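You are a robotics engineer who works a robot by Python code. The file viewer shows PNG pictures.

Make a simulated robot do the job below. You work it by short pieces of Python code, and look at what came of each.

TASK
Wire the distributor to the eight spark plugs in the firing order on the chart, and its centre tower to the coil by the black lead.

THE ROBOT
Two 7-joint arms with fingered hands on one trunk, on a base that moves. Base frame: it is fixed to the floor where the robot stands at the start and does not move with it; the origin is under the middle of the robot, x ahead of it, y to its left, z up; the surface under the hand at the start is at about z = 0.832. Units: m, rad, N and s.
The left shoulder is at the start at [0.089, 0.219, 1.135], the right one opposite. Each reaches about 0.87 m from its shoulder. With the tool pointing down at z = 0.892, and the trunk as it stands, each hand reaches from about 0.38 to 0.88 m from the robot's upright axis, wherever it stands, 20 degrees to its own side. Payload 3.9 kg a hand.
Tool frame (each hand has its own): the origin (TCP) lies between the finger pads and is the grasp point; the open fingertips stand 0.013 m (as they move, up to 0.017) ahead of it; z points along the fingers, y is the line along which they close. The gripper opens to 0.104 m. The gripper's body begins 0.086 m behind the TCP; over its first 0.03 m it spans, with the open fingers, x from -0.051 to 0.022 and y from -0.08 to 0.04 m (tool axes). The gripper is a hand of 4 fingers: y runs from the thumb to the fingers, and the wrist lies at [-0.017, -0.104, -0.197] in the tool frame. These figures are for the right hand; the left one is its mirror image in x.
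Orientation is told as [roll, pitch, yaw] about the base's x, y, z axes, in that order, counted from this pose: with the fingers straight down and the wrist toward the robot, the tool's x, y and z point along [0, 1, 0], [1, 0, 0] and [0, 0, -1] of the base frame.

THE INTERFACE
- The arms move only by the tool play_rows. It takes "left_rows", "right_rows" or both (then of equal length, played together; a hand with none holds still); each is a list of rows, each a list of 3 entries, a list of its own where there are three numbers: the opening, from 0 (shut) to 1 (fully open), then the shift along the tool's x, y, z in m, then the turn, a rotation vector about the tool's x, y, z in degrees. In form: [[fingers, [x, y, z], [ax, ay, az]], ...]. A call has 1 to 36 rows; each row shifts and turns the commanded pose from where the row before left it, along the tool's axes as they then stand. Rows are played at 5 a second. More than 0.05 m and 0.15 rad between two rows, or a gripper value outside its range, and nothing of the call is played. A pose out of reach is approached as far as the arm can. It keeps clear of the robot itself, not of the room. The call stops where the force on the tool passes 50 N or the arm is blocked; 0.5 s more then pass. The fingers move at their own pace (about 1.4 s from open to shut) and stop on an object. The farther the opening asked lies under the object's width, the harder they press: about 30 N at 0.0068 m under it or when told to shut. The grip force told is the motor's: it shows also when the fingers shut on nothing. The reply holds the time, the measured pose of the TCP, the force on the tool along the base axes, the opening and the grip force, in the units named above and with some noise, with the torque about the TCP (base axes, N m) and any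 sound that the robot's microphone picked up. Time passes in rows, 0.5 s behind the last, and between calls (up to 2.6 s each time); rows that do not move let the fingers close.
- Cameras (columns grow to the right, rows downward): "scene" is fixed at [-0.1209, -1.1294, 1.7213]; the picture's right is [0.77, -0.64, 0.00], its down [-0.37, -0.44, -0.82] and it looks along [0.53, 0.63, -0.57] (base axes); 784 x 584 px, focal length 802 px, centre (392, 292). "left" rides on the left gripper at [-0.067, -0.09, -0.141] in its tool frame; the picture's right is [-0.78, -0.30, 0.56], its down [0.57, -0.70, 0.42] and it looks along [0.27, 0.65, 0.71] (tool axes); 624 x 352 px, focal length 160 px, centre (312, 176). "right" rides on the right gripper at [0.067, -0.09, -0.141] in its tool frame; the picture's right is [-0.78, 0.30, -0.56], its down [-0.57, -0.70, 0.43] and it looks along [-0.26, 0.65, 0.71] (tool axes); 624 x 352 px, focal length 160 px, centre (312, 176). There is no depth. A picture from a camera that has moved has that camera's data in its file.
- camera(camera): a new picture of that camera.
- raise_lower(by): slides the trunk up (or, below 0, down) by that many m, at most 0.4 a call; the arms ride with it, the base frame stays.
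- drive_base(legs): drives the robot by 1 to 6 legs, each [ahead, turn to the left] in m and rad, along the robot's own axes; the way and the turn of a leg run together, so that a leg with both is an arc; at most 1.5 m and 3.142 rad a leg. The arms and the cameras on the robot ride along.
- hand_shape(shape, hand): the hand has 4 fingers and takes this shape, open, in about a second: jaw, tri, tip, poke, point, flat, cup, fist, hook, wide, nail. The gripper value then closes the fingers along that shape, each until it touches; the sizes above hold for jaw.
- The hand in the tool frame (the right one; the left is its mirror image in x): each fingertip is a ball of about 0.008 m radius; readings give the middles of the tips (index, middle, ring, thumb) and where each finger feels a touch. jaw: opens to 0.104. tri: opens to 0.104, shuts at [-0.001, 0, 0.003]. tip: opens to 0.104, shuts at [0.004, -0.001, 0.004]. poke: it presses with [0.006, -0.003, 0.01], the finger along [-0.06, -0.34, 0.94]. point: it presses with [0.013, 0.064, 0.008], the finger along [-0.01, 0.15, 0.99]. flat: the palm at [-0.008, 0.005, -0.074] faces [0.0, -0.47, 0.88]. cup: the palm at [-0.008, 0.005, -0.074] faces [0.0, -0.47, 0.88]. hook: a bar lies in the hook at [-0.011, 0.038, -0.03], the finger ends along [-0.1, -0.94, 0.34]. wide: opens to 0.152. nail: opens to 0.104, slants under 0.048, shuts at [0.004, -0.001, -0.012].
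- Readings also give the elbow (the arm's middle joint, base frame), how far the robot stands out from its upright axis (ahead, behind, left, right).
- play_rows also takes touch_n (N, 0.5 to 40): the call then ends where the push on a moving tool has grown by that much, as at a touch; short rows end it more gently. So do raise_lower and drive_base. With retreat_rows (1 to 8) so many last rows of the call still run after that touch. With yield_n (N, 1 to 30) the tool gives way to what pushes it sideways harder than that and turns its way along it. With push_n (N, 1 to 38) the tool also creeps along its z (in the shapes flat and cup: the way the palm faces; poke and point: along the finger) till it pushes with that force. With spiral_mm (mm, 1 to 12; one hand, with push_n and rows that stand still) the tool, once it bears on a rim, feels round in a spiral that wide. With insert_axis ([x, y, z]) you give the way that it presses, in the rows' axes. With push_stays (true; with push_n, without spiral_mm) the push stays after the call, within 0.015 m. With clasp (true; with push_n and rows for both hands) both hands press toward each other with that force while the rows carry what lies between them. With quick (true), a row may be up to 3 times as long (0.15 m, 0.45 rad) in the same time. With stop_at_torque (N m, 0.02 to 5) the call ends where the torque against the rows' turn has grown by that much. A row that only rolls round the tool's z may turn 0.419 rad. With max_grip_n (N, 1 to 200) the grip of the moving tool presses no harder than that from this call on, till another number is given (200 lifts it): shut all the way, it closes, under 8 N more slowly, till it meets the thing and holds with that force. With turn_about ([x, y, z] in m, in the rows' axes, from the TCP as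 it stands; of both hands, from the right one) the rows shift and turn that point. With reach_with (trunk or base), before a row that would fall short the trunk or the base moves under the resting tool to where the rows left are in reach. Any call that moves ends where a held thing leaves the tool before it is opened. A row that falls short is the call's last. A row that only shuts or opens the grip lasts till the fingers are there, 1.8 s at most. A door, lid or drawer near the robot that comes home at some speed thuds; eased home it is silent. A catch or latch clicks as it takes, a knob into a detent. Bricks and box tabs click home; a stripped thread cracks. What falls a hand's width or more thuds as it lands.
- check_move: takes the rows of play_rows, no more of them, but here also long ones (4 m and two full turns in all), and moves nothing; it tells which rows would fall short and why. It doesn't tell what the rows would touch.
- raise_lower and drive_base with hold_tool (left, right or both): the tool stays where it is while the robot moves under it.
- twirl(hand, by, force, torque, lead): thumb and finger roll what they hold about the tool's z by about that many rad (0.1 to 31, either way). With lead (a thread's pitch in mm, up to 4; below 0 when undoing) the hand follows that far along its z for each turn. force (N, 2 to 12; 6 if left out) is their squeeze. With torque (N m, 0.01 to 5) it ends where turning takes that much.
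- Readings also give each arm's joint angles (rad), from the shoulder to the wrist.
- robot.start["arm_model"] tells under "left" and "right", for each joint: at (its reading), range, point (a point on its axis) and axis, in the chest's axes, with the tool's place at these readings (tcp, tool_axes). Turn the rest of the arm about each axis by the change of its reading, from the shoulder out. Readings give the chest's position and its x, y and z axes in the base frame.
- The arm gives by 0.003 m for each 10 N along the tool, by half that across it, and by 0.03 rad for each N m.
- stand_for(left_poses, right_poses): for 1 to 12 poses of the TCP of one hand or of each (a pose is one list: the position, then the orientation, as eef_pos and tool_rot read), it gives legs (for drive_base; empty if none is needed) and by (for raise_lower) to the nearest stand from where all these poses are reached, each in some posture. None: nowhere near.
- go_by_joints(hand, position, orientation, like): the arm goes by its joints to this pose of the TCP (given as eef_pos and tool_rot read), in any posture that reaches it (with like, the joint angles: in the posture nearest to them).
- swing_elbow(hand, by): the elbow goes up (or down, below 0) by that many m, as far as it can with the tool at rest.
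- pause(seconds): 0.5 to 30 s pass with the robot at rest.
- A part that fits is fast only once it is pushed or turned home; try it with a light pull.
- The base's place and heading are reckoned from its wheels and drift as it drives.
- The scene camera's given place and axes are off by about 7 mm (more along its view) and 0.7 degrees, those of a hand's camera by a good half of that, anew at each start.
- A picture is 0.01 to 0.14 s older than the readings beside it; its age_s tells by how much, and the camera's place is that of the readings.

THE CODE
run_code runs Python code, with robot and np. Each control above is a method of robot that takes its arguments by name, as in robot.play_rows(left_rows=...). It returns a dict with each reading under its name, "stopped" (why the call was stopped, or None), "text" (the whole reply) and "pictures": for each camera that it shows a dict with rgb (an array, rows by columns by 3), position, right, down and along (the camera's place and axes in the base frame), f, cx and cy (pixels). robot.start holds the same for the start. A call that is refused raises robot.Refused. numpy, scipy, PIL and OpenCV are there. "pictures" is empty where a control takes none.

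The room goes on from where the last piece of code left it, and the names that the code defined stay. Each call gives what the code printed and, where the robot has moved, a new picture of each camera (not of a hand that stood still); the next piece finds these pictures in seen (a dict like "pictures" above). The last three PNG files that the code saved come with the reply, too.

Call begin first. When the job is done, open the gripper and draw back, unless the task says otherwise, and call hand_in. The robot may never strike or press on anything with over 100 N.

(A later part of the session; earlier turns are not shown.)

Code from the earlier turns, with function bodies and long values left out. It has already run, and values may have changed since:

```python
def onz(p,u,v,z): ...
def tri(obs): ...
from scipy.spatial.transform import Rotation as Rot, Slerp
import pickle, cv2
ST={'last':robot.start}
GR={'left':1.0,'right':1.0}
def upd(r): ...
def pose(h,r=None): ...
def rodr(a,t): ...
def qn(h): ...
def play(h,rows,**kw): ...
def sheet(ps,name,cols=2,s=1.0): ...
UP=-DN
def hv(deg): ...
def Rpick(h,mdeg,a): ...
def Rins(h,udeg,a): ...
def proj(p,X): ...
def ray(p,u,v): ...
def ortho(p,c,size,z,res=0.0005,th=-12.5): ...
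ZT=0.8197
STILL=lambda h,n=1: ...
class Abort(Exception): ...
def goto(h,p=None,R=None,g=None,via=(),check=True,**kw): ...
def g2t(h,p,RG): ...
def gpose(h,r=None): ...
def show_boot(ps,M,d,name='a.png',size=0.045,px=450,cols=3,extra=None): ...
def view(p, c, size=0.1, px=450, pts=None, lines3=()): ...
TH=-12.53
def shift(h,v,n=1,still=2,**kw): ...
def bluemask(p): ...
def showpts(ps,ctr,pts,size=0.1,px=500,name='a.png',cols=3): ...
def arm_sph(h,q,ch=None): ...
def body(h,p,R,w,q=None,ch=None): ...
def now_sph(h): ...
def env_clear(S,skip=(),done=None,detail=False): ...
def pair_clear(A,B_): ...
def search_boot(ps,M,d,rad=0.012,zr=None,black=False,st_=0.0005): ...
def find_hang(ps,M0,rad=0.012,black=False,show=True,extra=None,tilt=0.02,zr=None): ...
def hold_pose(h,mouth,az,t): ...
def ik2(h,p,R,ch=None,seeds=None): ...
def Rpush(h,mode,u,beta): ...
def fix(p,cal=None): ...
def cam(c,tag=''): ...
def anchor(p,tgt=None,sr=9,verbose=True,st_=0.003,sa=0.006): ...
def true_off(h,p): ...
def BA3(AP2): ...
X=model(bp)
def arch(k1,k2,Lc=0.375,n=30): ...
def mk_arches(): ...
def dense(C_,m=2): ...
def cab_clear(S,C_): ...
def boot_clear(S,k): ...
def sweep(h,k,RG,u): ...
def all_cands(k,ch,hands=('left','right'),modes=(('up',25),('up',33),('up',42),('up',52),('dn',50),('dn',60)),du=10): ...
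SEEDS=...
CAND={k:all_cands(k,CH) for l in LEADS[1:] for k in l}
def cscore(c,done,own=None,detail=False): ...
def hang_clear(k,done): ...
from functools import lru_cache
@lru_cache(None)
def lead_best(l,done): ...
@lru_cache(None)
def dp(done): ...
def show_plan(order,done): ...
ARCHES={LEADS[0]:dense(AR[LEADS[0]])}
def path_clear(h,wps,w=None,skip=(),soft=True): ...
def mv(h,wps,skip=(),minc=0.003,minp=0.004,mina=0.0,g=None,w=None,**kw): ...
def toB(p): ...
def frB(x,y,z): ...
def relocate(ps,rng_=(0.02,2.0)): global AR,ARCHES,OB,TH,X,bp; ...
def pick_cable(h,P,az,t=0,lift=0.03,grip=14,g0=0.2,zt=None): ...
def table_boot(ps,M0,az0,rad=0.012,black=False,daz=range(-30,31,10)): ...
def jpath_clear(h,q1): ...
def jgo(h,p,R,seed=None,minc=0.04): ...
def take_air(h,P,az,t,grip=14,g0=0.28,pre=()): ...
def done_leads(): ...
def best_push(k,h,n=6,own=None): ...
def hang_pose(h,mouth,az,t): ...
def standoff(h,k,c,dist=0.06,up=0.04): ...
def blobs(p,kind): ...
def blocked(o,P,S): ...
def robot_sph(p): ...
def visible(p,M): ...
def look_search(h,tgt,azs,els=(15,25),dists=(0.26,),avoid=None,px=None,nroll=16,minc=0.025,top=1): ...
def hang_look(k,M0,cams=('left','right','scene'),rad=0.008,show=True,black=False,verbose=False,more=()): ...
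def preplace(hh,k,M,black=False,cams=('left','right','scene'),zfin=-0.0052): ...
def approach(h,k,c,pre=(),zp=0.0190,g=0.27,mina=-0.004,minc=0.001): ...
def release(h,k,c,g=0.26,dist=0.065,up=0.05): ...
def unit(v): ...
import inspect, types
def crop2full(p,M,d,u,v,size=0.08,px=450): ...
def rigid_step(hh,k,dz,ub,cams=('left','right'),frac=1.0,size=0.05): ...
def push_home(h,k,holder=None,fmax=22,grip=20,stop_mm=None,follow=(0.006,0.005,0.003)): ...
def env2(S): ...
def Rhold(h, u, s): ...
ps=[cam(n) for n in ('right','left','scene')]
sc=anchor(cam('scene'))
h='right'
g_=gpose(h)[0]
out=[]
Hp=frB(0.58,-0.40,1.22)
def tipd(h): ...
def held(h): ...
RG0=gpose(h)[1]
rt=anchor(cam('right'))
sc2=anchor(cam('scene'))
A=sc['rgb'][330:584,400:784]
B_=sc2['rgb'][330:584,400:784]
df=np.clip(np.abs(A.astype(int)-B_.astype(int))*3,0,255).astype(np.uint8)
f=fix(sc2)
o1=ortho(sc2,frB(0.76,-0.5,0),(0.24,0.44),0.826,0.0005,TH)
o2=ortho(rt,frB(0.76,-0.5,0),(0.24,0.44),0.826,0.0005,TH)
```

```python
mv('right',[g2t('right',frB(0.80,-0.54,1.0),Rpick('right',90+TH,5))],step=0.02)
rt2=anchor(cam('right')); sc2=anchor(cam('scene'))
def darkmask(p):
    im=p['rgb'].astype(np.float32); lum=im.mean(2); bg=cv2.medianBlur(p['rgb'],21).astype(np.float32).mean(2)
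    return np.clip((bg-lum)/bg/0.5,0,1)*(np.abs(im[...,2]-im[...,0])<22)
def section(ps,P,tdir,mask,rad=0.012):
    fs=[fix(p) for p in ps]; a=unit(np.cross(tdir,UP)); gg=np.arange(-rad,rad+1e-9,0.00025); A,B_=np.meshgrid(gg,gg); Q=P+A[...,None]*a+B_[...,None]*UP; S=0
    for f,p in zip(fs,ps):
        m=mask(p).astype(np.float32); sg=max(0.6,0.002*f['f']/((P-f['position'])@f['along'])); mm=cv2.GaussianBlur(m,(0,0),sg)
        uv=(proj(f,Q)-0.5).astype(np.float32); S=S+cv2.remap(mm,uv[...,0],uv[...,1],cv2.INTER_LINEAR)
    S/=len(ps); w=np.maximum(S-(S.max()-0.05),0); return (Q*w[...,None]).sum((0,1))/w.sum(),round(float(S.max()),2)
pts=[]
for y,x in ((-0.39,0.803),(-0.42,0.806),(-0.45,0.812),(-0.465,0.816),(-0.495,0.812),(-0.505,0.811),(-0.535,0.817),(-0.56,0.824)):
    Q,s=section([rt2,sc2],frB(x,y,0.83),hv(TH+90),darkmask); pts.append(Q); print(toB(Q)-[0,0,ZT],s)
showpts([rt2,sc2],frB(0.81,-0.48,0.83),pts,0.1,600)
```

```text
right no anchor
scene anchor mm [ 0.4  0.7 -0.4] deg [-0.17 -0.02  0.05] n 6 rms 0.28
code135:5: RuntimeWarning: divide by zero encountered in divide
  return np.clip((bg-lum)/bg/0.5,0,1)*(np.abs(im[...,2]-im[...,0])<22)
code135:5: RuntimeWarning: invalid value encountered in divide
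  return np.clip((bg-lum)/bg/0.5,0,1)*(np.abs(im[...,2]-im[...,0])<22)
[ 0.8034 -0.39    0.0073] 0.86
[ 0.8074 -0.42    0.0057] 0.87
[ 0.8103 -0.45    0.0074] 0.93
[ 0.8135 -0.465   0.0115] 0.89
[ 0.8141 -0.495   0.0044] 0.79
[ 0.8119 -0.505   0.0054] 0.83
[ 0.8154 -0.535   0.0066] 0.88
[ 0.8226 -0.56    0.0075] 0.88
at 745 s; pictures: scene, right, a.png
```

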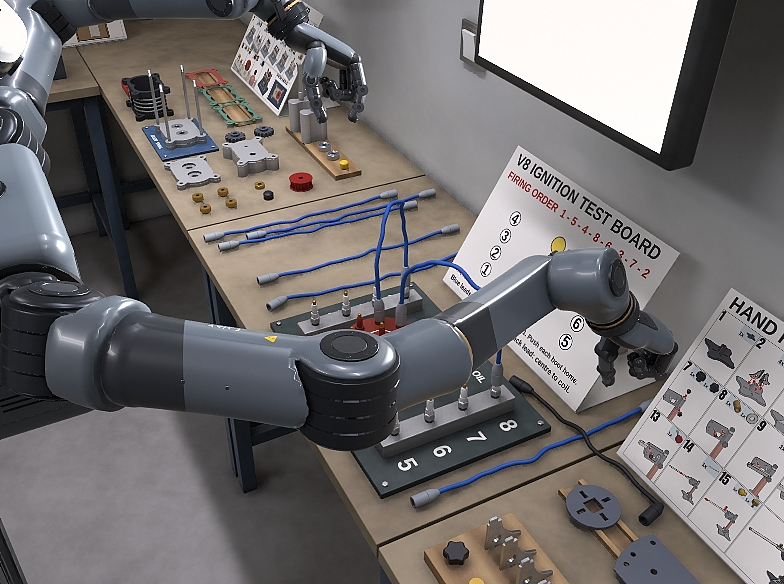

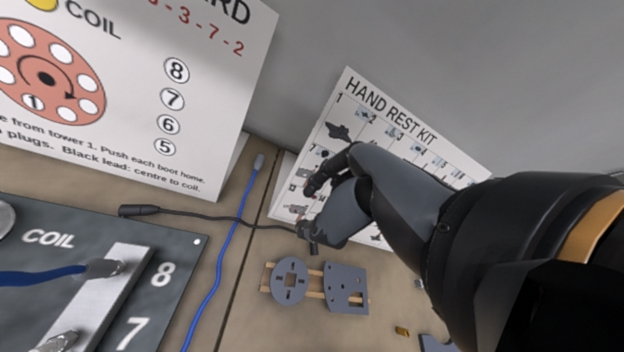

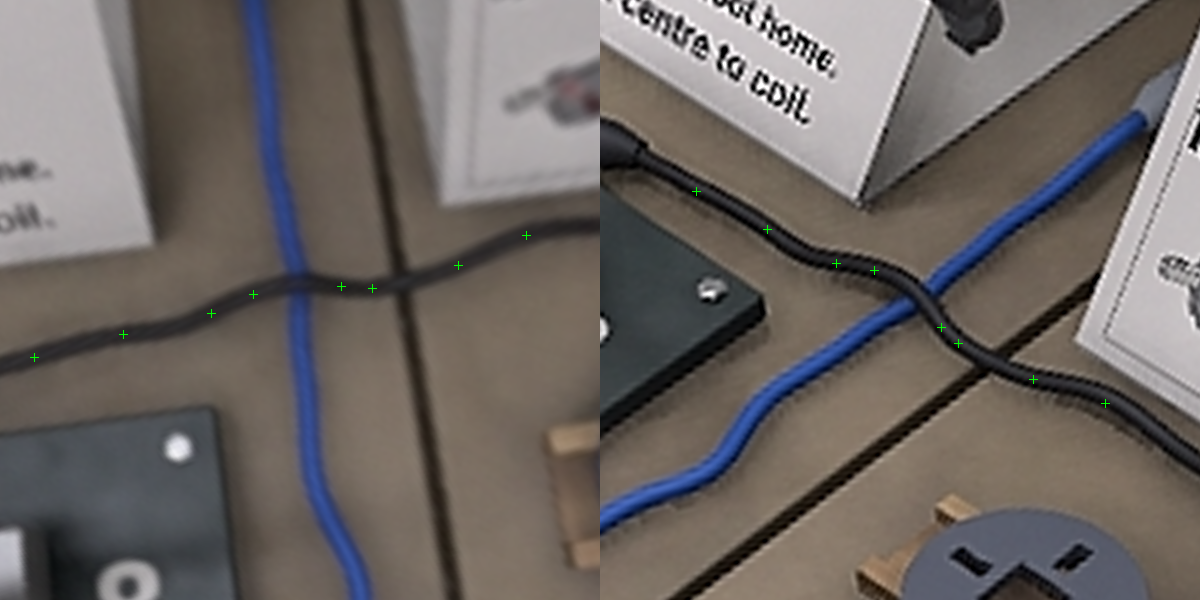

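```python
@lru_cache(None)
def tail(L,th0,ell=0.108,mb=0.03,n=24):
    # heavy elastica from the pinch; th0 deg above horizontal; returns (x,z) points and end slope
    ds=L/n; th=np.full(n,np.radians(th0))
    for it in range(400):
        x=np.r_[0,np.cumsum(np.cos(th))*ds]; xm=(x[1:]+x[:-1])/2
        Mo=np.array([((xm[i:]-x[i])*ds).sum()+mb*(x[-1]-x[i]) for i in range(n)])/ell**3
        w=np.ones(n); w[0]=0.5
        th=0.85*th+0.15*(np.radians(th0)-np.cumsum(Mo*w)*ds)
    return np.c_[np.r_[0,np.cumsum(np.cos(th))*ds],np.r_[0,np.cumsum(np.sin(th))*ds]],np.degrees(th[-1])
for ell in (0.108,0.12,0.13):
    print(ell,[(tail(L,t0,ell)[0][-1].round(3),round(tail(L,t0,ell)[1])) for L,t0 in ((0.285,-25),(0.105,20),(0.19,-20))])
ELL=0.125
def pusher_set(h,k,minscore=0.004,own=None):
    o=[]
    for c in CAND[k]:
        if c['h']!=h or c['mode']!='up': continue
        u=c['ub']+TH; S=np.vstack([sweep(h,k,Rpush(h,'up',u,c['beta']),u),arm_sph(h,c['q'])])
        ac=min(cab_clear(S,C_) for C_ in ARCHES.values()); ec=env_clear(S,skip=(k,))[0]
        s=min(ec,(ac+0.012)*0.6,0.012)-0.01*max(0,0.3-c['mg'])
        if s>=minscore: o.append((s,c,S,ac,ec))
    return o
def plan_hang(hh,k,L,PS,azs=range(0,360,20),aa=(10,25,40),rolls=(0,),top=8,sgn=1,link=None):
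    out=[]; qp=None
    for a in aa:
        T_,_=tail(L,-a,ELL)
        for az in azs:
            for ro in rolls:
                m=hv(az+TH); J=X[k]+UP*0.037; P=J+m*T_[-1,0]-UP*T_[-1,1]; cab=P-m*T_[:,:1]+UP*T_[:,1:]
                if link is not None and np.linalg.norm(P-X[link[0]]-UP*0.0225)>link[1]: continue
                RG=Rpick(hh,az+TH,a) if sgn>0 else Rpick(hh,az+TH+180,-a); RG=rodr(RG[:,0],np.radians(ro))@RG
                p,R=g2t(hh,P,RG); S=body(hh,p,R,0.001)
                ta=min(cab_clear(np.c_[cab[4:-2],np.full(len(cab)-6,0.0035)],C_) for C_ in ARCHES.values())
                if env_clear(S)[0]<0.015 or min(cab_clear(S,C_) for C_ in ARCHES.values())<0.008 or ta<0.0: continue
                pre=[(pair_clear(S,x[2]),x) for x in PS]; pre=[x for x in pre if x[0]>0.005]
                if not pre: continue
                mg,q=ik2(hh,p,R,None,([qp] if qp is not None else [])+SEEDS[hh])
                if mg<0.2: continue
                qp=q; S=body(hh,p,R,0.001,q); ec=env_clear(S)[0]; ac=min(cab_clear(S,C_) for C_ in ARCHES.values()); best=None
                for _,(s,c,SP,pac,pec) in pre:
                    pc=pair_clear(S,SP); tc=cab_clear(SP,cab[:-3]); sc_=min(s,pc*0.5,(tc+0.01)*0.6,ec*0.4,ac*0.6,(ta+0.004)*0.8)+0.002*min(mg,c['mg'],0.6)+0.01*min(pc,0.05)
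                    if best is None or sc_>best[0]: best=(sc_,dict(az=az,a=a,ro=ro,P=P,RG=RG,q=q,c=c),f"az{az} a{a} ro{ro} mg{mg:.2f} env{ec*1e3:.0f} ar{ac*1e3:.0f} tail-ar{ta*1e3:.0f} | push {c['beta']},{c['ub']} mg{c['mg']:.2f} ar{pac*1e3:.0f} env{pec*1e3:.0f} pair{pc*1e3:.0f} tail{tc*1e3:.0f} q{q.round(1).tolist()}")
                out.append(best)
    out.sort(key=lambda o:-o[0])
    for o in out[:top]: print(round(o[0]*1e3,1),o[2])
    return [o[1] for o in out]
def plan_rigid(hh,k,L,PS,us=range(0,360,15),ss=(15,),tilt=None,top=8):
    out=[]; qp=None; ax=UP if tilt is None else tilt; Rt=Rot.align_vectors([ax],[UP])[0].as_matrix()
    for s_ in ss:
        for u in us:
            P=X[k]+ax*(0.037+L); RG=Rt@Rins(hh,u+TH,s_); p,R=g2t(hh,P,RG); S=np.vstack([body(hh,p,R,0.001),body(hh,p-UP*0.014,R,0.001)])
            if env_clear(S)[0]<0.012 or min(cab_clear(S,C_) for C_ in ARCHES.values())<0.002: continue
            pre=[x for x in PS if pair_clear(S,x[2])>0.002]
            if not pre: continue
            mg,q=ik2(hh,p,R,None,([qp] if qp is not None else [])+SEEDS[hh])
            if mg<0.2: continue
            qp=q; S=np.vstack([S,arm_sph(hh,q)]); ec=env_clear(S)[0]; ac=min(cab_clear(S,C_) for C_ in ARCHES.values()); best=None
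            for s,c,SP,pac,pec in pre:
                pc=pair_clear(S,SP); sc_=min(s,pc*0.5,ec*0.4,(ac+0.005)*0.6)+0.002*min(mg,c['mg'],0.6)+0.01*min(pc,0.05)
                if best is None or sc_>best[0]: best=(sc_,dict(u=u,s=s_,P=P,RG=RG,q=q,c=c),f"u{u} s{s_} mg{mg:.2f} env{ec*1e3:.0f} ar{ac*1e3:.0f} | push {c['beta']},{c['ub']} mg{c['mg']:.2f} ar{pac*1e3:.0f} env{pec*1e3:.0f} pair{pc*1e3:.0f} q{q.round(1).tolist()}")
            out.append(best)
    out.sort(key=lambda o:-o[0])
    for o in out[:top]: print(round(o[0]*1e3,1),o[2])
    return [o[1] for o in out]
import time; t0=time.time()
PSC=pusher_set('left','C'); PSK=pusher_set('left','K',0.002); print(len(PSC),len(PSK))
print('C hang, right holds'); hC=plan_hang('right','C',0.19,PSC,rolls=(0,))
print('K rigid, right holds'); hK=plan_rigid('right','K',0.10,PSK,ss=(0,15),tilt=unit(UP-hv(TH)*0.2)); print(time.time()-t0)
```

```text
0.108 [(array([ 0.088, -0.261]), -83), (array([0.104, 0.015]), 4), (array([ 0.114, -0.147]), -63)]
0.12 [(array([ 0.107, -0.255]), -79), (array([0.103, 0.021]), 8), (array([ 0.128, -0.136]), -56)]
0.13 [(array([ 0.122, -0.249]), -75), (array([0.102, 0.025]), 11), (array([ 0.138, -0.127]), -51)]
13 2
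C hang, right holds
13.0 az120 a40 ro0 mg0.42 env171 ar73 tail-ar36 | push 33,190 mg0.39 ar20 env12 pair27 tail20 q[1.2, 0.9, -0.9, 2.1, 1.3, -1.1, 1.4]
11.8 az340 a40 ro0 mg0.22 env129 ar49 tail-ar13 | push 33,190 mg0.39 ar20 env12 pair22 tail21 q[2.1, 0.3, -2.0, 1.3, 1.9, -1.8, -2.8]
10.5 az140 a40 ro0 mg0.51 env173 ar84 tail-ar40 | push 33,190 mg0.39 ar20 env12 pair19 tail13 q[1.1, 0.9, -0.8, 2.0, 1.7, -1.1, 0.9]
8.2 az100 a40 ro0 mg0.41 env170 ar65 tail-ar29 | push 33,230 mg0.13 ar28 env10 pair16 tail27 q[1.2, 0.8, -0.9, 2.1, 1.0, -1.2, 1.8]
7.0 az160 a40 ro0 mg0.66 env176 ar95 tail-ar43 | push 33,190 mg0.39 ar20 env12 pair12 tail4 q[1.1, 0.8, -0.7, 1.9, 2.0, -1.3, 0.4]
6.1 az180 a40 ro0 mg0.42 env162 ar103 tail-ar45 | push 42,190 mg0.40 ar20 env5 pair19 tail14 q[1.2, 0.8, -0.7, 1.7, 2.1, -1.6, 0.1]
4.5 az120 a25 ro0 mg0.39 env169 ar75 tail-ar34 | push 33,180 mg0.39 ar17 env9 pair7 tail10 q[1.4, 0.9, -1.1, 2.1, 1.2, -1.1, 1.5]
4.5 az200 a40 ro0 mg0.21 env128 ar110 tail-ar47 | push 42,190 mg0.40 ar20 env5 pair8 tail11 q[1.4, 0.7, -0.9, 1.4, 2.3, -1.8, -0.3]
K rigid, right holds
3.6546008586883545
at 745 s; pictures: none, as the robot has not moved
```

```python
ELL=0.12
PSK=pusher_set('left','K',-0.002); print([(x[1]['beta'],x[1]['ub']) for x in PSK])
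for tl in (0.0,0.2):
    print('K rigid, right holds',tl); hK=plan_rigid('right','K',0.10,PSK,ss=(20,30,40),tilt=unit(UP-hv(TH)*tl),top=5)
print('K hang, right holds'); hK2=plan_hang('right','K',0.19,PSK,aa=(25,40),top=5)
PSC=pusher_set('left','C',0.003)
for tl in (0.0,0.2):
    print('C rigid, right holds',tl); hC2=plan_rigid('right','C',0.10,PSC,ss=(0,20,30),tilt=unit(UP+hv(TH)*tl),top=5)
```

```text
[(25, 30), (25, 40), (33, 40), (42, 50), (52, 110), (52, 120)]
K rigid, right holds 0.0
7.7 u225 s40 mg0.74 env108 ar9 | push 25,30 mg0.49 ar3 env21 pair13 q[1.5, 0.8, -1.8, 1.1, 0.2, 0.9, 0.4]
6.4 u240 s40 mg0.57 env72 ar7 | push 25,30 mg0.49 ar3 env21 pair11 q[1.4, 0.6, -1.7, 0.6, -0.0, 1.4, 0.4]
-7.2 u90 s40 mg0.25 env109 ar12 | push 52,120 mg0.61 ar-14 env17 pair-15 q[1.6, 0.0, -1.5, 0.7, 0.6, -1.8, 1.0]
K rigid, right holds 0.2
K hang, right holds
8.0 az180 a25 ro0 mg0.45 env88 ar45 tail-ar11 | push 25,30 mg0.49 ar3 env21 pair14 tail18 q[1.3, 0.6, -0.8, 1.3, 1.9, -1.6, -0.3]
6.0 az20 a40 ro0 mg0.41 env45 ar97 tail-ar96 | push 33,40 mg0.58 ar-4 env21 pair35 tail2 q[1.5, 0.1, -1.0, 0.7, 0.5, -1.6, 2.5]
5.6 az40 a40 ro0 mg0.49 env76 ar102 tail-ar94 | push 33,40 mg0.58 ar-4 env21 pair16 tail-3 q[1.4, 0.2, -0.9, 1.1, 0.4, -1.5, 2.3]
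2.5 az80 a25 ro0 mg0.62 env80 ar43 tail-ar59 | push 52,110 mg0.74 ar-11 env21 pair61 tail26 q[1.4, 0.3, -0.9, 1.2, 0.7, -1.4, 1.6]
2.5 az60 a40 ro0 mg0.61 env78 ar82 tail-ar92 | push 52,110 mg0.74 ar-11 env21 pair73 tail27 q[1.3, 0.3, -0.8, 1.3, 0.5, -1.4, 2.0]
C rigid, right holds 0.0
9.2 u120 s0 mg0.27 env92 ar11 | push 33,230 mg0.13 ar28 env10 pair18 q[0.7, 0.1, -1.1, 1.5, -1.0, -1.7, 0.1]
3.9 u135 s0 mg0.60 env93 ar22 | push 33,230 mg0.13 ar28 env10 pair7 q[0.5, 0.2, -1.1, 1.7, -1.1, -1.4, 0.0]
1.8 u90 s30 mg0.22 env98 ar11 | push 33,160 mg0.16 ar7 env5 pair3 q[2.2, 0.1, -2.1, 1.5, 1.5, -1.8, 1.5]
-7.9 u120 s20 mg0.31 env98 ar17 | push 33,200 mg0.33 ar24 env10 pair-17 q[2.2, 0.3, -2.1, 2.0, 1.0, -1.7, 1.5]
-13.2 u105 s20 mg0.21 env98 ar10 | push 25,210 mg0.25 ar28 env15 pair-27 q[2.2, 0.2, -2.1, 1.7, 1.2, -1.8, 1.4]
C rigid, right holds 0.2
-29.1 u135 s30 mg0.34 env89 ar9 | push 33,160 mg0.16 ar7 env5 pair-58 q[1.4, 0.7, -1.5, 2.0, 0.4, -1.7, 0.7]
at 745 s; pictures: none, as the robot has not moved
```

```python
PSK=pusher_set('right','K',0.0); print([(x[1]['beta'],x[1]['ub'],round(x[3]*1e3)) for x in PSK])
PSC=pusher_set('right','C',0.003)
print('K hang, left holds'); hK2=plan_hang('left','K',0.235,PSK,aa=(10,25,40),top=4)
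for L1 in (0.045,0.06):
    print('C rigid, left holds',L1); hC2=plan_rigid('left','C',L1,PSC,ss=(0,20,35),us=range(90,230,10),top=4)
print('C hang, left holds'); hC=plan_hang('left','C',0.235,PSC,aa=(10,25,40),top=4)
for L1 in (0.045,0.06):
    print('K rigid, left holds',L1); hK=plan_rigid('left','K',L1,PSK,ss=(0,20,35),us=range(0,360,10),top=4)
```

```text
[(25, 310, -10), (25, 320, 2), (25, 330, 4), (33, 310, -11), (33, 320, 5), (42, 220, -4), (42, 230, 2), (42, 240, -6), (42, 310, -11), (52, 210, -8), (52, 220, 5), (52, 230, 18), (52, 240, 9), (52, 250, -5)]
K hang, left holds
13.6 az260 a10 ro0 mg0.73 env79 ar67 tail-ar33 | push 52,240 mg0.56 ar9 env21 pair79 tail28 q[1.7, 0.4, -1.3, 1.2, 1.2, -1.3, 1.4]
13.6 az260 a25 ro0 mg0.86 env68 ar75 tail-ar42 | push 52,240 mg0.56 ar9 env21 pair77 tail28 q[1.6, 0.6, -1.2, 1.4, 1.3, -1.1, 1.4]
13.6 az280 a25 ro0 mg0.76 env45 ar92 tail-ar58 | push 52,240 mg0.56 ar9 env21 pair107 tail31 q[1.7, 0.4, -1.3, 1.2, 1.1, -1.2, 1.7]
13.6 az240 a40 ro0 mg0.90 env71 ar79 tail-ar40 | push 52,240 mg0.56 ar9 env21 pair56 tail27 q[1.4, 0.7, -0.9, 1.4, 1.6, -1.1, 0.9]
C rigid, left holds 0.045
4.6 u130 s35 mg0.82 env48 ar5 | push 33,290 mg0.55 ar7 env5 pair7 q[1.1, 1.1, -1.4, 1.7, -0.3, 0.7, 0.5]
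4.3 u130 s20 mg0.80 env44 ar5 | push 33,290 mg0.55 ar7 env5 pair6 q[0.8, 1.1, -1.2, 1.7, -0.2, 0.7, 0.1]
2.9 u140 s35 mg0.69 env48 ar11 | push 33,290 mg0.55 ar7 env5 pair3 q[1.0, 1.2, -1.3, 1.8, -0.3, 0.4, 0.5]
2.6 u140 s20 mg0.65 env46 ar11 | push 33,290 mg0.55 ar7 env5 pair3 q[0.7, 1.1, -1.1, 1.9, -0.2, 0.4, 0.1]
C rigid, left holds 0.06
6.2 u130 s35 mg0.90 env62 ar8 | push 33,290 mg0.55 ar7 env5 pair12 q[0.8, 0.9, -0.9, 1.6, -0.8, 0.9, 0.8]
6.2 u130 s20 mg0.89 env59 ar8 | push 33,290 mg0.55 ar7 env5 pair12 q[0.6, 0.8, -0.7, 1.6, -0.7, 0.9, 0.5]
6.2 u130 s0 mg0.97 env15 ar6 | push 33,290 mg0.55 ar7 env5 pair11 q[0.4, 0.6, -0.5, 1.5, -0.7, 1.0, 0.1]
5.8 u140 s35 mg0.77 env62 ar15 | push 42,260 mg0.45 ar20 env5 pair10 q[0.8, 1.0, -0.9, 1.7, -0.9, 0.6, 1.0]
C hang, left holds
13.5 az300 a25 ro0 mg0.49 env152 ar89 tail-ar39 | push 33,260 mg0.50 ar20 env12 pair89 tail14 q[1.9, 0.6, -1.4, 1.7, 1.3, -1.5, 2.4]
13.5 az280 a40 ro0 mg0.48 env181 ar115 tail-ar43 | push 33,260 mg0.50 ar20 env12 pair67 tail15 q[1.5, 0.8, -1.1, 2.0, 1.0, -1.3, 2.2]
13.4 az300 a40 ro0 mg0.45 env172 ar103 tail-ar40 | push 33,260 mg0.50 ar20 env12 pair79 tail20 q[1.5, 0.7, -1.1, 1.9, 0.9, -1.6, 2.5]
13.3 az260 a40 ro0 mg0.43 env194 ar119 tail-ar44 | push 33,260 mg0.50 ar20 env12 pair47 tail13 q[1.5, 0.9, -1.1, 2.1, 1.2, -1.1, 1.8]
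K rigid, left holds 0.045
K rigid, left holds 0.06
at 745 s; pictures: none, as the robot has not moved
```

```python
out=[]
for Hp in (frB(0.62,-0.47,1.0),):
  for azm in (110,140,170):
    m=hv(azm+TH)
    for ar in (10,25):
      for rr in (-30,0,30):
        RGr=rodr(m,np.radians(rr))@Rpick('right',azm+TH,ar); pr,Rr=g2t('right',Hp,RGr); mgr,qr=ik2('right',pr,Rr,None,[qn('right')]+SEEDS['right'][:1])
        if mgr<0.25: continue
        SR=body('right',pr,Rr,0.024,qr)
        for s in (0,15,30):
          for rl in (-90,-60,-30,0,30,60,90):
            RGl=rodr(m,np.radians(rl))@Rpick('left',azm+TH,s); pl,Rl=g2t('left',Hp+m*0.05,RGl); SL=body('left',pl,Rl,0.024)
            if pair_clear(SL,SR)<0.003 or env_clear(SL)[0]<0.015: continue
            mgl,ql=ik2('left',pl,Rl,None,[qn('left')]+SEEDS['left'][:1])
            if mgl<0.2: continue
            SL=body('left',pl,Rl,0.024,ql); out.append((round(float(pair_clear(SL,SR)),3),azm,ar,rr,s,rl,round(float(mgr),2),round(float(mgl),2),round(float(env_clear(SL)[0]),3),round(float(min(cab_clear(SL,C_) for C_ in ARCHES.values())),3),qr.round(1).tolist(),ql.round(1).tolist()))
out.sort(key=lambda o:-o[0])
for o in out[:25]: print(o)
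```

```text
(0.01, 140, 25, -30, 0, 0, 0.6, 0.41, 0.09, 0.08, [0.4, 1.2, -0.3, 1.6, 2.3, -0.9, -0.6], [1.5, 0.0, -1.1, 0.8, 1.9, -1.3, -1.1])
(0.01, 170, 25, -30, 0, 0, 0.4, 0.63, 0.103, 0.105, [0.8, 0.9, -0.5, 1.0, 2.3, -1.6, -0.9], [1.6, 0.2, -1.3, 1.3, 1.7, -0.9, -0.2])
(0.01, 170, 25, 0, 0, 30, 0.52, 0.74, 0.095, 0.028, [1.1, 1.1, -0.9, 1.3, 2.1, -1.5, -0.6], [1.2, 0.3, -1.0, 1.4, 1.8, -0.7, -0.6])
(0.008, 110, 25, 30, 0, -90, 0.67, 0.23, 0.07, 0.104, [1.2, 1.2, -1.2, 1.6, 1.8, -1.3, 0.7], [1.8, -0.2, -1.9, 1.2, 1.0, -1.4, -0.7])
(0.007, 110, 10, 30, 0, -90, 0.65, 0.23, 0.07, 0.104, [1.3, 1.2, -1.3, 1.7, 1.6, -1.4, 0.7], [1.8, -0.2, -1.9, 1.2, 1.0, -1.4, -0.7])
at 745 s; pictures: none, as the robot has not moved
```

```python
for x in (0.795,0.83): Q,s=section([rt2,sc2],frB(x,-0.48,0.824),hv(TH),bluemask); print('H',toB(Q)-[0,0,ZT],s)
for y in (-0.46,-0.467,-0.474,-0.481): Q,s=section([rt2,sc2],frB(0.815,y,0.83),hv(TH+90),darkmask); print(toB(Q)-[0,0,ZT],s)
Pk=frB(0.8138,-0.4665,ZT+0.0085); RGk=Rpick('right',97+TH,18)
mv('right',[g2t('right',Pk+UP*0.06,RGk),g2t('right',Pk+UP*0.022,RGk)],g=0.18,step=0.01,exact=True,touch_n=4)
ps=[anchor(cam(n),verbose=False) for n in ('right','scene')]; g_=gpose('right')[0]
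showpts(ps,Pk,[Pk+UP*0.003,g_],0.05,600); print(toB(g_))
```

```text
H [ 0.795  -0.4782  0.0052] 0.91
H [ 0.83   -0.4799  0.005 ] 0.91
[ 0.8129 -0.46    0.0097] 0.92
[ 0.8138 -0.467   0.0119] 0.86
[ 0.8142 -0.474   0.0126] 0.81
[ 0.8144 -0.481   0.0126] 0.64
[ 0.8147 -0.4662  0.8503]
at 754 s; pictures: scene, right, a.png
```

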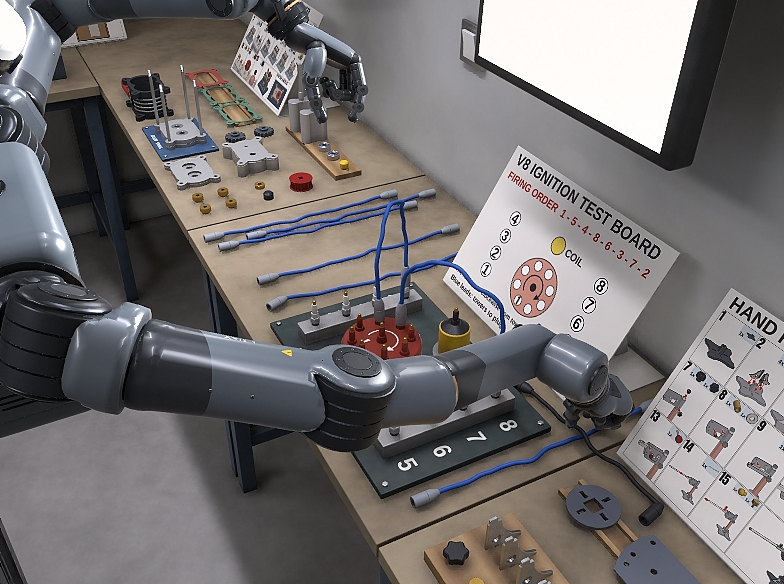

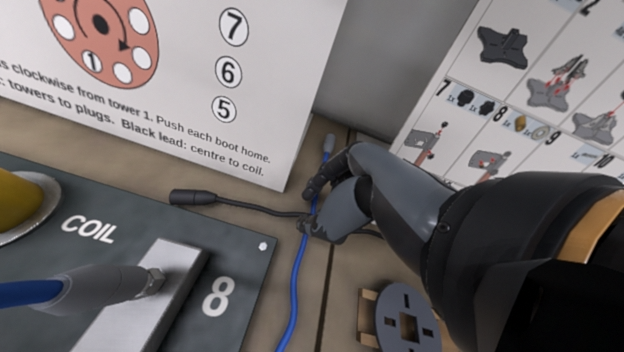

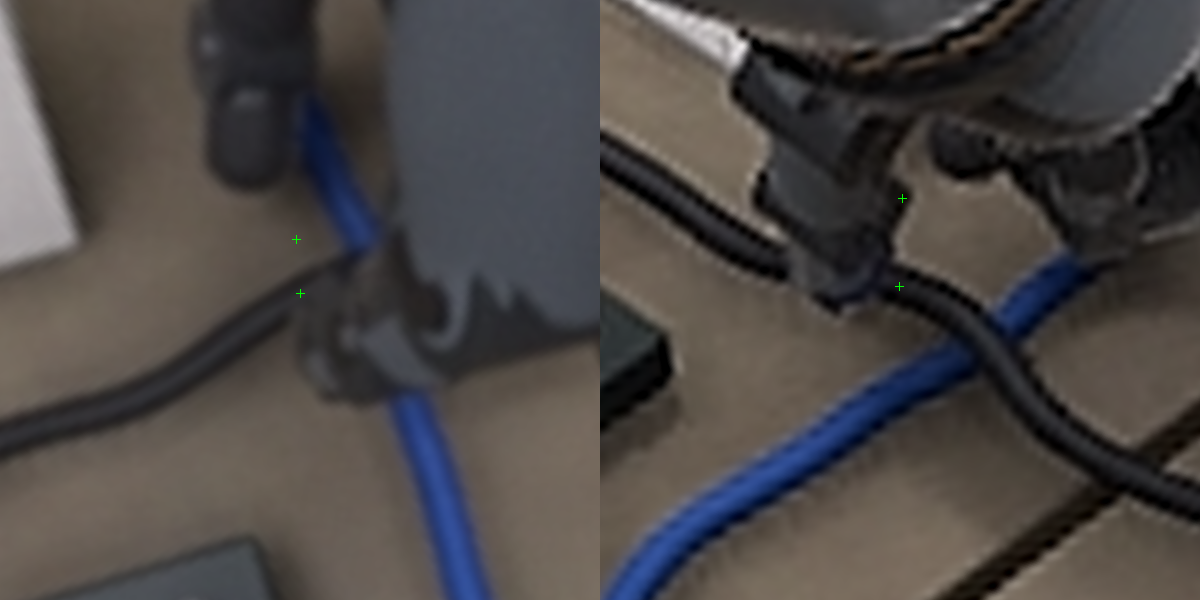

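```python
h='right'
r=goto(h,*g2t(h,Pk-UP*0.004-hv(TH)*0.0005,RGk),step=0.002,touch_n=3.5,quiet=True)
p,R=pose(h); ft=np.array(r[h+'_fingertips']); print('tips',(toB(p+ft@R.T)-[0,0,ZT])[[0,3]],gpose(h)[0][2]-ZT,r.get(h+'_touch'))
if gpose(h)[0][2]-ZT<0.0122:
    GR[h]=0.0; r=play(h,STILL(h,4),max_grip_n=12); print(r[h+'_grip_width'],r.get(h+'_touch'),r[h+'_fingertips'][0],r[h+'_fingertips'][3],r.get(h+'_mean force'))
    r=shift(h,UP*0.04,10,3); print(r[h+'_fingertips'][0],r[h+'_fingertips'][3],tipd(h)); a0=cam('right')
    r=upd(robot.pause(seconds=12)); print(r[h+'_fingertips'][0],r[h+'_fingertips'][3],tipd(h))
a=cam('right'); c_=cam('scene'); g_=gpose(h)[0]
sheet([view(a0,g_,0.04),view(a,g_,0.04),view(c_,g_,0.15)],'a.png',3)
```

```text
right p=[0.6915, -0.634, 0.8323] rpy=[ 17.1   4.  -18.6] F=[0.8, -0.1, 1.2] w=0.0165 gf=0.1 q=[1.09, 0.64, -1.25, 0.73, 1.46, -0.6, 0.51] STOP:stopped in row 14 (right hand): the force on the tool changed by as much as was asked; the commanded pose now  
tips [[ 0.8295 -0.4658  0.0097]
 [ 0.7956 -0.4694  0.0115]] 0.010489019058754545 None
0.0005 None [0.0076, 0.007, 0.0044] [-0.0003, -0.0097, 0.0038] [-0.91, 0.31, 2.46]
[0.0076, 0.007, 0.0044] [-0.0003, -0.0097, 0.0038] 0.0185
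[0.0076, 0.007, 0.0044] [-0.0003, -0.0097, 0.0038] 0.0185
at 774 s; pictures: scene, right, a.png
```

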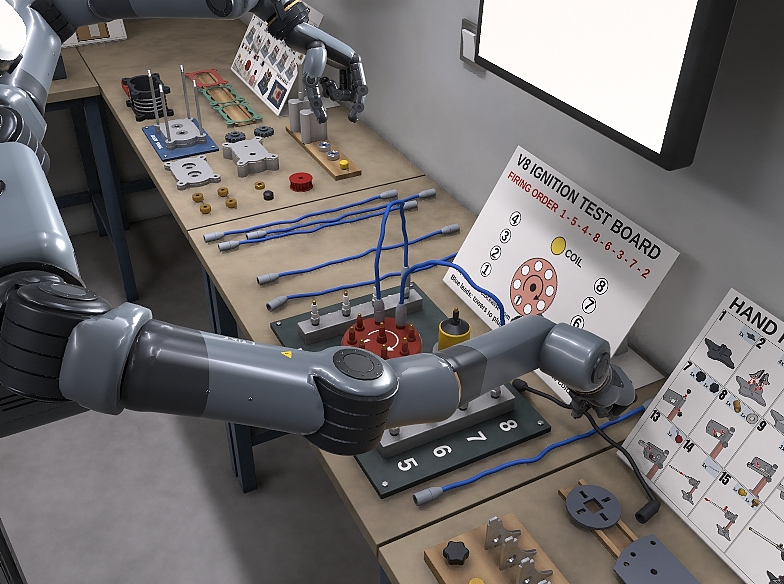

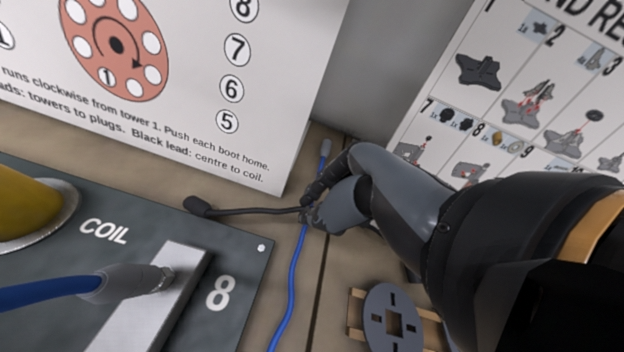

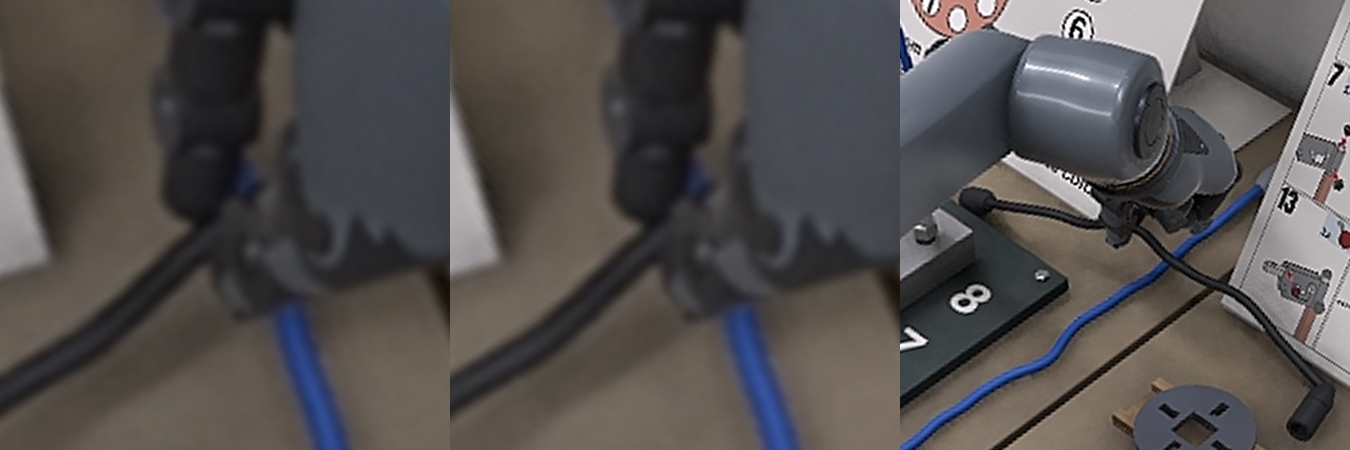

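```python
ims=[]
for P_ in (frB(0.805,-0.475,0.92),frB(0.795,-0.485,0.98),frB(0.785,-0.49,1.04)):
    r=mv(h,[g2t(h,P_,RGk)],step=0.008,touch_n=4); print(tipd(h),r[h+'_fingertips'][0],r[h+'_fingertips'][3]); held(h)
    g_=gpose(h)[0]; ims+=[view(cam('scene'),g_-UP*0.06,0.2),view(cam('right'),g_-UP*0.03+hv(TH+90)*0.05,0.12)]
sheet(ims[::2]+ims[1::2],'a.png',3)
```

```text
0.0185 [0.0076, 0.007, 0.0044] [-0.0003, -0.0097, 0.0038]
0.0185 [0.0076, 0.007, 0.0044] [-0.0003, -0.0097, 0.0038]
0.0185 [0.0076, 0.007, 0.0044] [-0.0003, -0.0097, 0.0038]
at 784 s; pictures: scene, right, a.png
```

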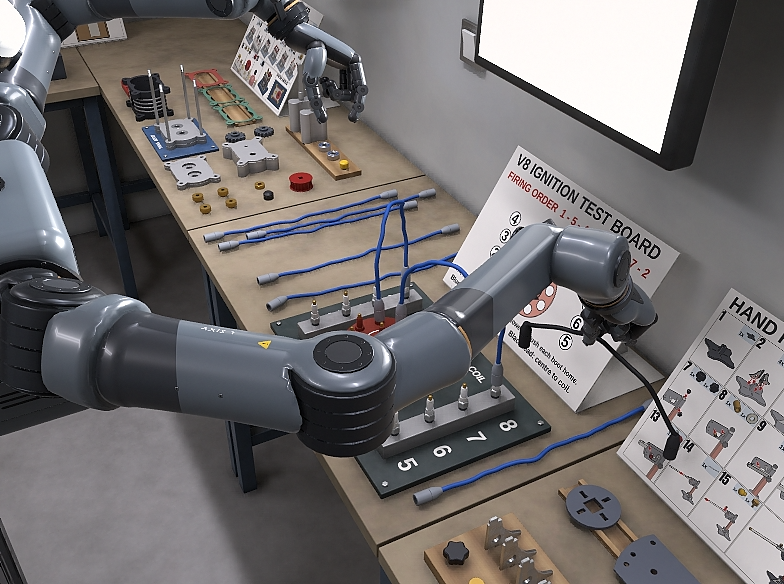

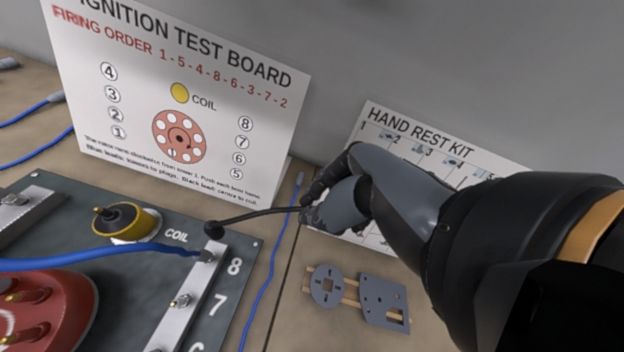

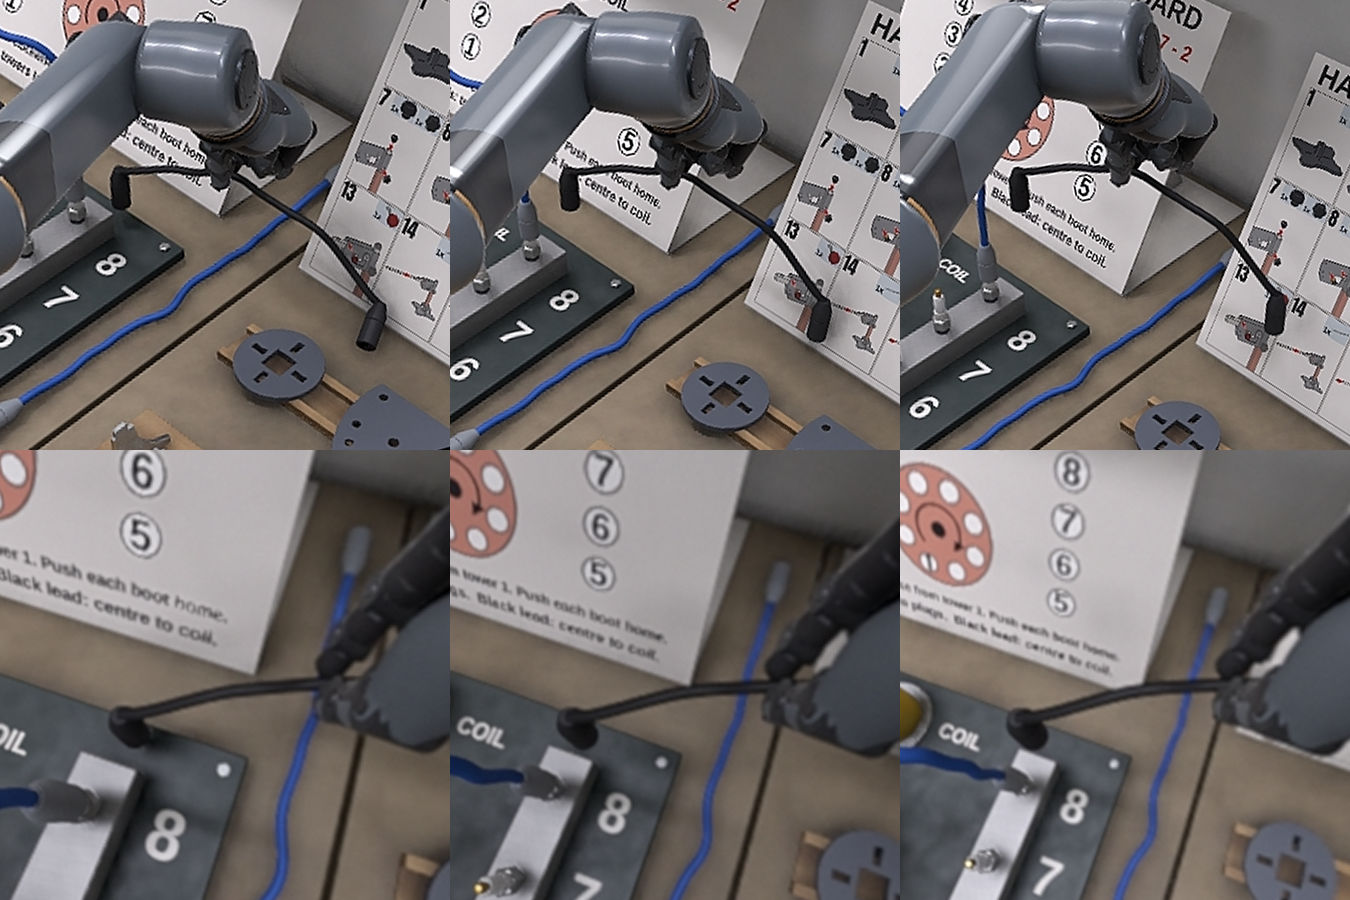

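```python
ps=[anchor(cam(n),verbose=False) for n in ('scene','right','left')]
f=fix(ps[0]); fr=fix(ps[1])
J1=tri([(f,527,324),(fr,209,224)]); g_,RG=gpose(h); print('J1',toB(J1),toB(g_))
M1,d1=find_hang(ps,J1-UP*0.04,rad=0.012,black=True,show=False)
# far boot: one view, assume it lies in the cable's plane
o,dv=ray(f,675,433); m=RG[:,0]*[1,1,0]; m=unit(m); nrm=np.cross(m,UP); J2=o+dv*((g_-o)@nrm)/(dv@nrm); print('J2',toB(J2))
for J in (M1+UP*0.042,J2): print(((J-g_)@m).round(3),((J-g_)@nrm).round(3),(J-g_)[2].round(3),np.linalg.norm(J-g_).round(3))
show_boot(ps,M1,d1)
for t0 in (-20,-10,0,10): print(t0,tail(0.105,t0,ELL)[0][-1].round(3),tail(0.185,t0,ELL)[0][-1].round(3))
```

```text
J1 [ 0.7438 -0.3951  1.0117] [ 0.7856 -0.489   1.0384]
hang [ 0.6391 -0.545   0.9729] [-0.0029 -0.0057  1.    ] [1.18, 1.07, 1.09] [1.23, 1.11, 1.1]
J2 [ 0.8052 -0.6448  0.9843]
0.097 -0.031 -0.024 0.105
-0.157 0.0 -0.054 0.166
-20 [ 0.093 -0.048] [ 0.128 -0.13 ]
-10 [ 0.1   -0.032] [ 0.142 -0.113]
0 [ 0.104 -0.015] [ 0.155 -0.094]
10 [0.105 0.003] [ 0.165 -0.072]
at 784 s; pictures: a.png
```

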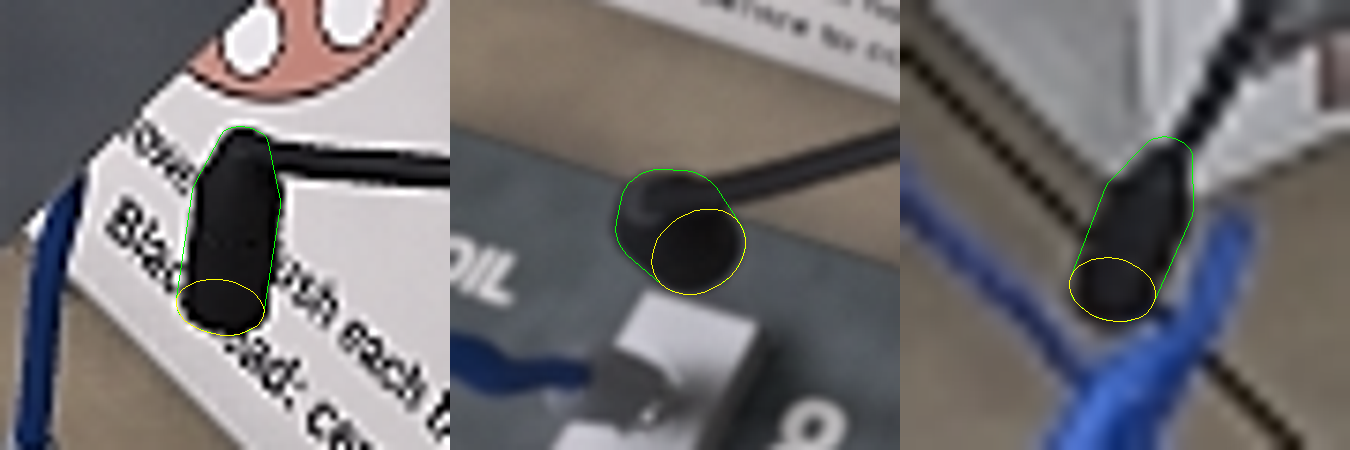

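```python
src=inspect.getsource(plan_hang).replace("sgn=1,link=None)","sgn=1,link=None,skew=0)").replace("RG=Rpick(hh,az+TH,a) if sgn>0 else Rpick(hh,az+TH+180,-a); RG=rodr(RG[:,0],np.radians(ro))@RG",
 "RG=Rpick(hh,az+TH,a+skew) if sgn>0 else Rpick(hh,az+TH+180,skew-a); RG=rodr(m*np.cos(np.radians(a))+UP*np.sin(np.radians(a)),np.radians(ro))@RG").replace("cab_clear(SP,cab[:-3])","cab_clear(SP,cab[:-2])")
PHSRC=src; exec(src,globals())
PSC=pusher_set('left','C',0.003); PSK=pusher_set('left','K',-0.002)
print('C long'); a1=plan_hang('right','C',0.185,PSC,aa=(10,25,40),rolls=(-25,0,25),skew=18,top=5)
print('K short'); a2=plan_hang('right','K',0.105,PSK,aa=(15,30,45,60),rolls=(-25,0,25),skew=18,sgn=-1,link=('C',0.165),top=6)
print('K long'); b1=plan_hang('right','K',0.185,PSK,aa=(10,25,40),rolls=(-25,0,25),skew=18,top=5)
print('C short'); b2=plan_hang('right','C',0.105,PSC,aa=(15,30,45,60),rolls=(-25,0,25),skew=18,sgn=-1,link=('K',0.165),top=6)
```

```text
C long
13.1 az140 a40 ro25 mg0.42 env129 ar46 tail-ar40 | push 33,190 mg0.39 ar20 env12 pair31 tail14 q[1.2, 0.6, -0.8, 1.5, 2.1, -1.6, 0.7]
13.1 az120 a25 ro25 mg0.66 env140 ar43 tail-ar34 | push 33,190 mg0.39 ar20 env12 pair29 tail14 q[1.3, 0.7, -0.9, 1.7, 1.8, -1.3, 1.1]
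11.9 az120 a40 ro25 mg0.62 env142 ar44 tail-ar36 | push 33,190 mg0.39 ar20 env12 pair22 tail19 q[1.1, 0.7, -0.7, 1.6, 1.8, -1.4, 1.0]
11.5 az100 a25 ro25 mg0.67 env138 ar30 tail-ar25 | push 25,220 mg0.19 ar24 env15 pair23 tail20 q[1.2, 0.6, -0.8, 1.8, 1.5, -1.3, 1.5]
11.3 az140 a25 ro25 mg0.55 env144 ar53 tail-ar40 | push 33,200 mg0.33 ar24 env10 pair28 tail11 q[1.3, 0.7, -0.9, 1.7, 1.9, -1.5, 0.8]
K short
8.5 az260 a30 ro-25 mg0.23 env71 ar13 tail-ar67 | push 33,40 mg0.58 ar1 env21 pair28 tail19 q[1.5, 0.4, -1.2, 0.9, 1.1, -1.8, 1.3]
1.6 az260 a45 ro0 mg0.32 env121 ar9 tail-ar61 | push 52,110 mg0.74 ar-11 env21 pair13 tail16 q[1.6, 0.5, -1.6, 1.3, 1.0, -1.7, 1.4]
K long
11.6 az180 a25 ro-25 mg0.41 env88 ar18 tail-ar9 | push 25,30 mg0.49 ar9 env21 pair22 tail16 q[1.1, 0.5, -0.4, 1.1, 2.0, -1.6, -0.3]
9.4 az160 a10 ro-25 mg0.76 env99 ar19 tail-ar14 | push 33,40 mg0.58 ar1 env21 pair20 tail12 q[0.9, 0.7, -0.6, 1.7, 1.7, -1.0, 0.0]
9.2 az0 a40 ro25 mg0.35 env78 ar50 tail-ar96 | push 33,40 mg0.58 ar1 env21 pair50 tail9 q[1.1, -0.0, -0.4, 1.1, -0.2, -1.5, 2.6]
9.2 az320 a40 ro25 mg0.43 env80 ar33 tail-ar94 | push 33,40 mg0.58 ar1 env21 pair30 tail20 q[1.8, 0.3, -1.8, 1.0, 1.3, -1.6, -2.5]
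9.1 az340 a40 ro25 mg0.33 env79 ar39 tail-ar96 | push 33,40 mg0.58 ar1 env21 pair40 tail18 q[1.8, 0.4, -1.8, 1.2, 1.2, -1.3, -2.7]
C short
8.8 az0 a15 ro-25 mg0.60 env62 ar13 tail-ar8 | push 33,180 mg0.39 ar17 env9 pair20 tail16 q[1.4, 0.5, -1.1, 1.1, 1.4, -1.4, -0.3]
at 784 s; pictures: none, as the robot has not moved
```

```python
PSK=pusher_set('right','K',0.005); PSC=pusher_set('right','C',0.004)
for L in (0.06,0.08):
  for sgn,skew in ((1,0),(1,-25),(-1,0),(-1,25),(-1,45)):
    print('K short',L,sgn,skew); a2=plan_hang('left','K',L,PSK,azs=range(120,260,15),aa=(10,30,50,70),rolls=(-30,0,30),skew=skew,sgn=sgn,link=('C',0.27-L-0.03),top=2)
```

```text
K short 0.06 1 0
6.0 az165 a10 ro0 mg0.56 env25 ar10 tail-ar42 | push 33,320 mg0.57 ar6 env21 pair10 tail12 q[1.3, 0.4, -0.9, 0.9, 1.8, -1.4, -0.9]
5.7 az225 a50 ro0 mg0.77 env66 ar22 tail-ar71 | push 52,220 mg0.40 ar5 env18 pair10 tail15 q[1.2, 0.4, -0.7, 0.8, 1.8, -1.2, 0.1]
K short 0.06 1 -25
12.5 az225 a70 ro0 mg0.76 env80 ar40 tail-ar75 | push 52,240 mg0.56 ar9 env21 pair22 tail15 q[1.2, 0.4, -0.7, 0.8, 1.7, -1.2, 0.1]
11.8 az195 a70 ro30 mg0.84 env76 ar20 tail-ar70 | push 52,240 mg0.56 ar9 env21 pair21 tail15 q[1.1, 0.5, -0.7, 0.9, 1.8, -1.2, -0.0]
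K short 0.06 -1 0
11.5 az120 a10 ro30 mg0.25 env52 ar26 tail-ar68 | push 52,240 mg0.56 ar9 env21 pair25 tail8 q[1.5, 0.1, -1.2, 0.5, 1.2, -1.8, 1.3]
8.0 az135 a10 ro30 mg0.21 env38 ar12 tail-ar56 | push 33,320 mg0.57 ar6 env21 pair23 tail15 q[1.5, 0.2, -1.3, 0.6, 1.4, -1.8, 1.7]
K short 0.06 -1 25
K short 0.06 -1 45
8.8 az120 a70 ro0 mg0.26 env81 ar21 tail-ar77 | push 52,220 mg0.40 ar5 env18 pair16 tail14 q[1.6, -0.1, -1.7, 0.4, 1.2, -1.7, 1.4]
K short 0.08 1 0
6.6 az225 a50 ro0 mg0.74 env80 ar28 tail-ar62 | push 52,220 mg0.40 ar5 env18 pair11 tail16 q[1.1, 0.4, -0.6, 1.0, 1.7, -1.3, 0.2]
6.5 az240 a50 ro0 mg0.90 env80 ar10 tail-ar70 | push 52,230 mg0.48 ar18 env21 pair11 tail16 q[1.0, 0.5, -0.7, 1.3, 1.5, -1.0, 0.6]
K short 0.08 1 -25
13.4 az195 a70 ro30 mg0.85 env86 ar29 tail-ar61 | push 52,240 mg0.56 ar9 env21 pair30 tail15 q[1.1, 0.5, -0.7, 1.0, 1.8, -1.2, 0.1]
13.4 az240 a70 ro0 mg0.97 env97 ar31 tail-ar70 | push 52,240 mg0.56 ar9 env21 pair30 tail16 q[1.1, 0.6, -0.8, 1.3, 1.5, -1.0, 0.6]
K short 0.08 -1 0
K short 0.08 -1 25
K short 0.08 -1 45
4.6 az120 a50 ro-30 mg0.33 env75 ar16 tail-ar69 | push 33,320 mg0.57 ar6 env21 pair8 tail17 q[1.1, 0.5, -1.1, 1.6, 0.2, -1.7, 1.5]
at 784 s; pictures: none, as the robot has not moved
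```

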